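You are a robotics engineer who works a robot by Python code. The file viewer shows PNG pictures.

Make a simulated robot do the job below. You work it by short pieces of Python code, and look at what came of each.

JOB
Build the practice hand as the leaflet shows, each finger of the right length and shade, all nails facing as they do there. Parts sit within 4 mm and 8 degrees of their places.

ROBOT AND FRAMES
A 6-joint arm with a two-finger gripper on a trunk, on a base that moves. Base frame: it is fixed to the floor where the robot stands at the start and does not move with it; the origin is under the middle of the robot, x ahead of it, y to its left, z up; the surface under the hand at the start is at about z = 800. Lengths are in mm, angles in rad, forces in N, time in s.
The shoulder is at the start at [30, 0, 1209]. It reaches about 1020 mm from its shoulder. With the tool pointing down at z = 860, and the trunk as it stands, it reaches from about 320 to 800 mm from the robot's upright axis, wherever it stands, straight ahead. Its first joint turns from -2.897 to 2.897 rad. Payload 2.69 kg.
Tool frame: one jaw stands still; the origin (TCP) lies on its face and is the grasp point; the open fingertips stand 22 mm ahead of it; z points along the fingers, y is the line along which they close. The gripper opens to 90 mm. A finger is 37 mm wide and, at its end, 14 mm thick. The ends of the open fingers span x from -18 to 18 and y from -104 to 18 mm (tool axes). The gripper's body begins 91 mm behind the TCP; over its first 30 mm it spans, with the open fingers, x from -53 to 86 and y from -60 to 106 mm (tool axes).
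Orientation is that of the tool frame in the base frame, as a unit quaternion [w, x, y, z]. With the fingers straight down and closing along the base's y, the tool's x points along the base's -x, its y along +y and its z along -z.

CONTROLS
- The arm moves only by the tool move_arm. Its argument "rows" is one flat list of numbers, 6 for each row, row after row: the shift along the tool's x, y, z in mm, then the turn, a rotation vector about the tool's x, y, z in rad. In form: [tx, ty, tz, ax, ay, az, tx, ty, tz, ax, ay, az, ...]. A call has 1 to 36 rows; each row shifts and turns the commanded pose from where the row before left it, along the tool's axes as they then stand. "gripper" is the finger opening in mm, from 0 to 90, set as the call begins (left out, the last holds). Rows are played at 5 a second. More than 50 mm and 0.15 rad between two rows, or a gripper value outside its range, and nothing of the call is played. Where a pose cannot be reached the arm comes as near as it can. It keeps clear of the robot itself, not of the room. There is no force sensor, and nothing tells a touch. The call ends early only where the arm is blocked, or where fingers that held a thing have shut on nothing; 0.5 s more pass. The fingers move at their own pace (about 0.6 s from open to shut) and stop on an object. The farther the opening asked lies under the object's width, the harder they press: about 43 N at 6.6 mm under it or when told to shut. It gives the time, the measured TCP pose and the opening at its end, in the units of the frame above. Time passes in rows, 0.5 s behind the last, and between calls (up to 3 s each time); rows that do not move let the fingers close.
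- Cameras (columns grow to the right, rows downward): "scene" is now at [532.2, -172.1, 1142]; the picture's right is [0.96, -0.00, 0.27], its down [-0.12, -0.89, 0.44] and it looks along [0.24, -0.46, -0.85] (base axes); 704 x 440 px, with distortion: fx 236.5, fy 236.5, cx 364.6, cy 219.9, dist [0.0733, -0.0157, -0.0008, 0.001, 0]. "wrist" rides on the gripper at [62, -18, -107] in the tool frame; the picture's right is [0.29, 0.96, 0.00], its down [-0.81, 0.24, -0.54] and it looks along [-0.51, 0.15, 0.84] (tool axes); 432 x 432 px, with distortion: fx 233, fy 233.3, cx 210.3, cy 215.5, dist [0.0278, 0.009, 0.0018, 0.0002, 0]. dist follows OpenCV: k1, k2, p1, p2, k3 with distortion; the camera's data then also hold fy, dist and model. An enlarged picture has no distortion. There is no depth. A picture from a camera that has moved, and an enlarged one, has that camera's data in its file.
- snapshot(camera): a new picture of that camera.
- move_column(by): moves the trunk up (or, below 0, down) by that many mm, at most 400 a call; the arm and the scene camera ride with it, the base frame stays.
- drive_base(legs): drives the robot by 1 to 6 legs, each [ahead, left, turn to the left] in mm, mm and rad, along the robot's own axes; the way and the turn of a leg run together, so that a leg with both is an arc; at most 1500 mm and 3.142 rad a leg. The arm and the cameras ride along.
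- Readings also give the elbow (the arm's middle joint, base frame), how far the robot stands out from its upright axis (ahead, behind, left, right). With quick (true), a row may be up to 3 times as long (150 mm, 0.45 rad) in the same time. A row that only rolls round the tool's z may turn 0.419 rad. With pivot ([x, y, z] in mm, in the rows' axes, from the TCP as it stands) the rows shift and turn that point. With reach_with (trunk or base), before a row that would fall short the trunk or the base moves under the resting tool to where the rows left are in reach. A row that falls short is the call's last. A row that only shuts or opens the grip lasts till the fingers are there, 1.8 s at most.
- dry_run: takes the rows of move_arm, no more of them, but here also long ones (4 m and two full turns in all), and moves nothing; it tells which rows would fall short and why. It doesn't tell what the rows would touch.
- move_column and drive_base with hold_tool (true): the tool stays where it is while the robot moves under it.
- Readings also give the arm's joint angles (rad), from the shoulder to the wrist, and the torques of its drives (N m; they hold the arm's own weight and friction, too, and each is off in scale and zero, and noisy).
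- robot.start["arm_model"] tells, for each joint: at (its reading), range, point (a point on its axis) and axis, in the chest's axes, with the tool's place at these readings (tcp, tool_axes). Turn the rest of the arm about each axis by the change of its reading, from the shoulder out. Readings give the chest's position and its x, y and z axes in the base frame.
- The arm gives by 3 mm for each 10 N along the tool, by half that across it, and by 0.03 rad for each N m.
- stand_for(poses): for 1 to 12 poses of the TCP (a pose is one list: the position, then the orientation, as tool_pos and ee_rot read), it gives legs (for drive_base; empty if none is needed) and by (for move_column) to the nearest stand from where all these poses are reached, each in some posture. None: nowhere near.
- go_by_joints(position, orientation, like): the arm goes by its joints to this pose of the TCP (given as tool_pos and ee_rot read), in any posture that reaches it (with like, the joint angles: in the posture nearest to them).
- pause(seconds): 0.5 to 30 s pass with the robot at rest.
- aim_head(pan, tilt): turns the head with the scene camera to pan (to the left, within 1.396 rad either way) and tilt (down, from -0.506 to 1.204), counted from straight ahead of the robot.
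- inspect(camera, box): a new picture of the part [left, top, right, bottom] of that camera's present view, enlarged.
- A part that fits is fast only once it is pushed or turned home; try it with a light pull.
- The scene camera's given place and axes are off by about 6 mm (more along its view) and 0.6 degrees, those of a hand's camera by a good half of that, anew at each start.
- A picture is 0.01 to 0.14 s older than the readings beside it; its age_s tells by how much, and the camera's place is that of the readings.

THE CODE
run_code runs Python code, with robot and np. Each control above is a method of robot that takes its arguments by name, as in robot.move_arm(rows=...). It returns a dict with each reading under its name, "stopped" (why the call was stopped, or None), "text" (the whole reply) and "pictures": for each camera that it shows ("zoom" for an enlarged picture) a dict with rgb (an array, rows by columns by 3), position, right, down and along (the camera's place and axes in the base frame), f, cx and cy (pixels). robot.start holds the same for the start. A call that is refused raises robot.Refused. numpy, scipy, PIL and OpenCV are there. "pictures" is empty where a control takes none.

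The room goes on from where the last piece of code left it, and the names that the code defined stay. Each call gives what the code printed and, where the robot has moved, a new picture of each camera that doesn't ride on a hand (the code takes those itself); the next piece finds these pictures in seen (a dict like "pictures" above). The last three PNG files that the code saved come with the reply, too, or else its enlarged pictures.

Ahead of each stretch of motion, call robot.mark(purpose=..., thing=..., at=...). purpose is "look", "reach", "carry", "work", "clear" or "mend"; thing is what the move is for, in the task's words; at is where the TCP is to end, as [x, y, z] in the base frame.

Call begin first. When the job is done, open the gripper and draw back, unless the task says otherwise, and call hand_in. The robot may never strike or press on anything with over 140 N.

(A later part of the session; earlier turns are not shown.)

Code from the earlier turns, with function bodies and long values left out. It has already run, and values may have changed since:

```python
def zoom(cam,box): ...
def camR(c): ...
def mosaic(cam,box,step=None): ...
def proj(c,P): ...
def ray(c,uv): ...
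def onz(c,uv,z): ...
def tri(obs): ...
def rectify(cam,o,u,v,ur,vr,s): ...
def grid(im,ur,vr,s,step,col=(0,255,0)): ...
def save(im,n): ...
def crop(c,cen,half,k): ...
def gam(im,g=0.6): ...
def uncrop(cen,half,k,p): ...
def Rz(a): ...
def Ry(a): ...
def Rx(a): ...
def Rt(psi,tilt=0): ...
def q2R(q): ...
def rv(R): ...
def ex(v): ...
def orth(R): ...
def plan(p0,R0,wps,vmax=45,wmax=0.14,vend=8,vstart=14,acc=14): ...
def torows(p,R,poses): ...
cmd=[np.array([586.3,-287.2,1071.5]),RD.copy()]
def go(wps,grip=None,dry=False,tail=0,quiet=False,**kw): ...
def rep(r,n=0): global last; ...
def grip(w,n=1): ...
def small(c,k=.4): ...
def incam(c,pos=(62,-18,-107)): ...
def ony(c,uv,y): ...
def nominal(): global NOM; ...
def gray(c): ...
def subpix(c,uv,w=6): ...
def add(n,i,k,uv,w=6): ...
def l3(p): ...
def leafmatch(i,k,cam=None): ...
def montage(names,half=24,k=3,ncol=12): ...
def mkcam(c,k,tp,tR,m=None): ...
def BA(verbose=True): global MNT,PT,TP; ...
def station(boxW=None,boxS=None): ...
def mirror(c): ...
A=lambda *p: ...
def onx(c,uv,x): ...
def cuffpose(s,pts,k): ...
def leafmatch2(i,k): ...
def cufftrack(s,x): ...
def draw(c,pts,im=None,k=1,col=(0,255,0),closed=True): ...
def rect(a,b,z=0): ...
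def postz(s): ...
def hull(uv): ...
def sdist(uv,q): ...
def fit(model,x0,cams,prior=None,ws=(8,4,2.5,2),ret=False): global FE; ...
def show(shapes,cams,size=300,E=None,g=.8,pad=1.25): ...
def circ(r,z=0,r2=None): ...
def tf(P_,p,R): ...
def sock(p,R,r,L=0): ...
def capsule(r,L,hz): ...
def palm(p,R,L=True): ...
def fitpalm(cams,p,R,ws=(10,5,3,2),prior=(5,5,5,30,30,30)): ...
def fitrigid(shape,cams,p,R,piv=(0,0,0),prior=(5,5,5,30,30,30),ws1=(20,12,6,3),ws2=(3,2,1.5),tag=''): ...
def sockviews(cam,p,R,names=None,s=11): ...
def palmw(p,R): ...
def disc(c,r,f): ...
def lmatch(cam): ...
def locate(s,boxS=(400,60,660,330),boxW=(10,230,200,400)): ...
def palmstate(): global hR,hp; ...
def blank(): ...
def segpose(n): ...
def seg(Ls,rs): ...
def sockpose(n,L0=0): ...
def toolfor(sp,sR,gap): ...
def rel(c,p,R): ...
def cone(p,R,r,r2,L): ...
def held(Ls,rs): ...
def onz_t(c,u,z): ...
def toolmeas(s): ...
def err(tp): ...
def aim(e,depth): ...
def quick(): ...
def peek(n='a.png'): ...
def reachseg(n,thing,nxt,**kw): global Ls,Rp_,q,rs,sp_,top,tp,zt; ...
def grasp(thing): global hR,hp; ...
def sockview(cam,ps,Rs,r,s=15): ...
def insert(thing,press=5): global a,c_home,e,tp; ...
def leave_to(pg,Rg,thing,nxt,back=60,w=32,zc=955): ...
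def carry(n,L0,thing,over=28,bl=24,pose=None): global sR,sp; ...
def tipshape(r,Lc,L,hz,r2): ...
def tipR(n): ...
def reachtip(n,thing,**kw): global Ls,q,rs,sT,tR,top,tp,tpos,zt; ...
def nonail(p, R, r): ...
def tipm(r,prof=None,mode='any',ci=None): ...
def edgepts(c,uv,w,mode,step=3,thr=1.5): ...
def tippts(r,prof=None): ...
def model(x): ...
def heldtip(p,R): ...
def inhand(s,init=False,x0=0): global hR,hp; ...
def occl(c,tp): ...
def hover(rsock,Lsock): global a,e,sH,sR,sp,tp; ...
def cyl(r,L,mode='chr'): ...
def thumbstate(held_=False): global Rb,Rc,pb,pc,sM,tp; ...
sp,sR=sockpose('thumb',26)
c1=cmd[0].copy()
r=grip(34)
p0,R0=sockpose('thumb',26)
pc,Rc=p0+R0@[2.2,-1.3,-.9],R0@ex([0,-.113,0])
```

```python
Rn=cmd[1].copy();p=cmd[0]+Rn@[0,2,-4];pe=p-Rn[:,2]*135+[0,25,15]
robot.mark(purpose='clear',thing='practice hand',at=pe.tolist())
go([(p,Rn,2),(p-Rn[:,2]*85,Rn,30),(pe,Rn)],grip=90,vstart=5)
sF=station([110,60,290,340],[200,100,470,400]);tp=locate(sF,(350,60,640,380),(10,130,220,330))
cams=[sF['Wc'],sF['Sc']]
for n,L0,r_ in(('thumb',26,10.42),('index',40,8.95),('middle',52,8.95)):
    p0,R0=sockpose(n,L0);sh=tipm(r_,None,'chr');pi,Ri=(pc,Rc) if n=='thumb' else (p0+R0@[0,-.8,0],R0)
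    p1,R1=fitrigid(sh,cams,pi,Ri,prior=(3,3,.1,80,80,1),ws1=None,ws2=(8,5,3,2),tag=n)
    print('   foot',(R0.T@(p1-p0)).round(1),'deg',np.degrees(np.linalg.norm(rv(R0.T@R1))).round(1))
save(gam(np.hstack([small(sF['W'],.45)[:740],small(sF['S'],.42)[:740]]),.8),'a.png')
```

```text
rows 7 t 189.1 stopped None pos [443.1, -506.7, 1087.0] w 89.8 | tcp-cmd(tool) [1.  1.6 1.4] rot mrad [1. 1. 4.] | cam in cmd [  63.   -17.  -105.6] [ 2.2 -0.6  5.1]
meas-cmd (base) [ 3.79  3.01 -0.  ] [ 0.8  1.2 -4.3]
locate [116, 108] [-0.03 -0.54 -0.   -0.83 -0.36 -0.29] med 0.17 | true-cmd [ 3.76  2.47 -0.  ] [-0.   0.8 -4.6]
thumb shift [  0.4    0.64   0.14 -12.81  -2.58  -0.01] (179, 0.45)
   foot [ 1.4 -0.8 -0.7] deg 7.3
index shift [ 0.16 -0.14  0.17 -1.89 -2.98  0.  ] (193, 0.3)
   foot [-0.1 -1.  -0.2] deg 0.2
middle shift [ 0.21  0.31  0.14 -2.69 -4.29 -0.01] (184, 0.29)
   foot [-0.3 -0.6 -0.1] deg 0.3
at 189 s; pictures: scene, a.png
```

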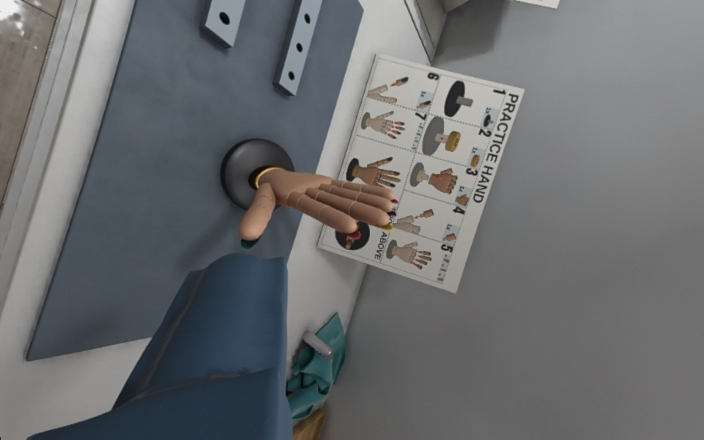

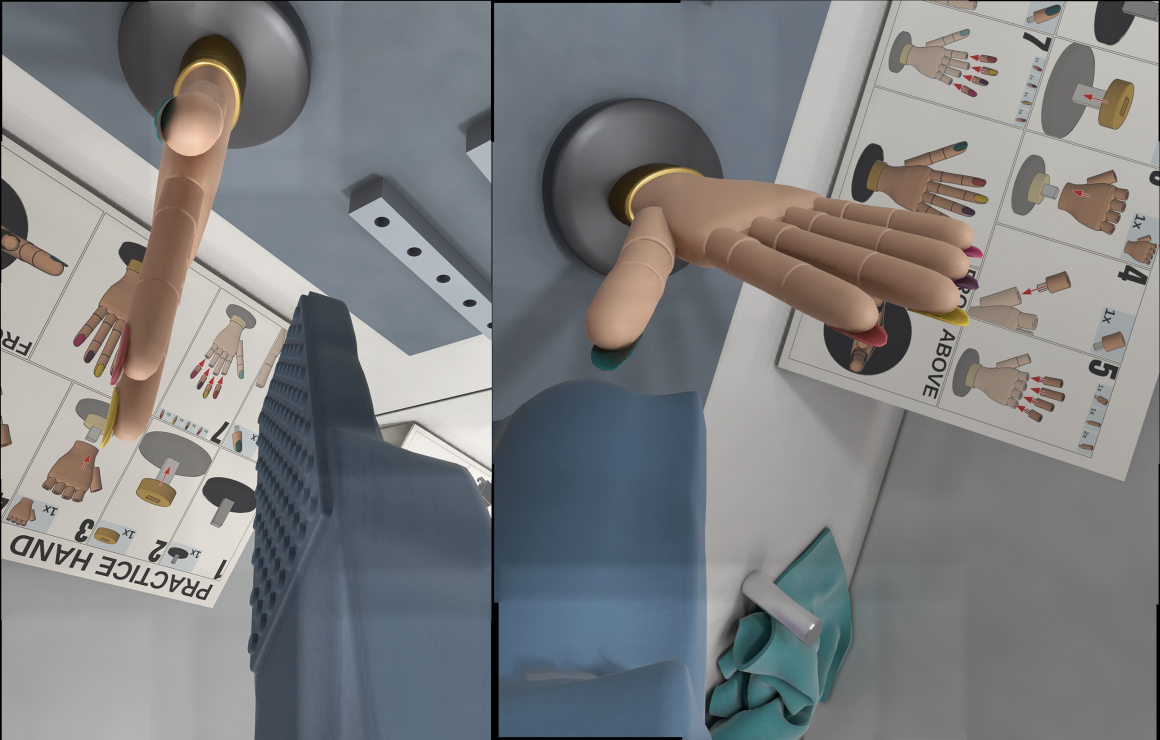

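Request:
hand_in()

```text
Handed in.
```

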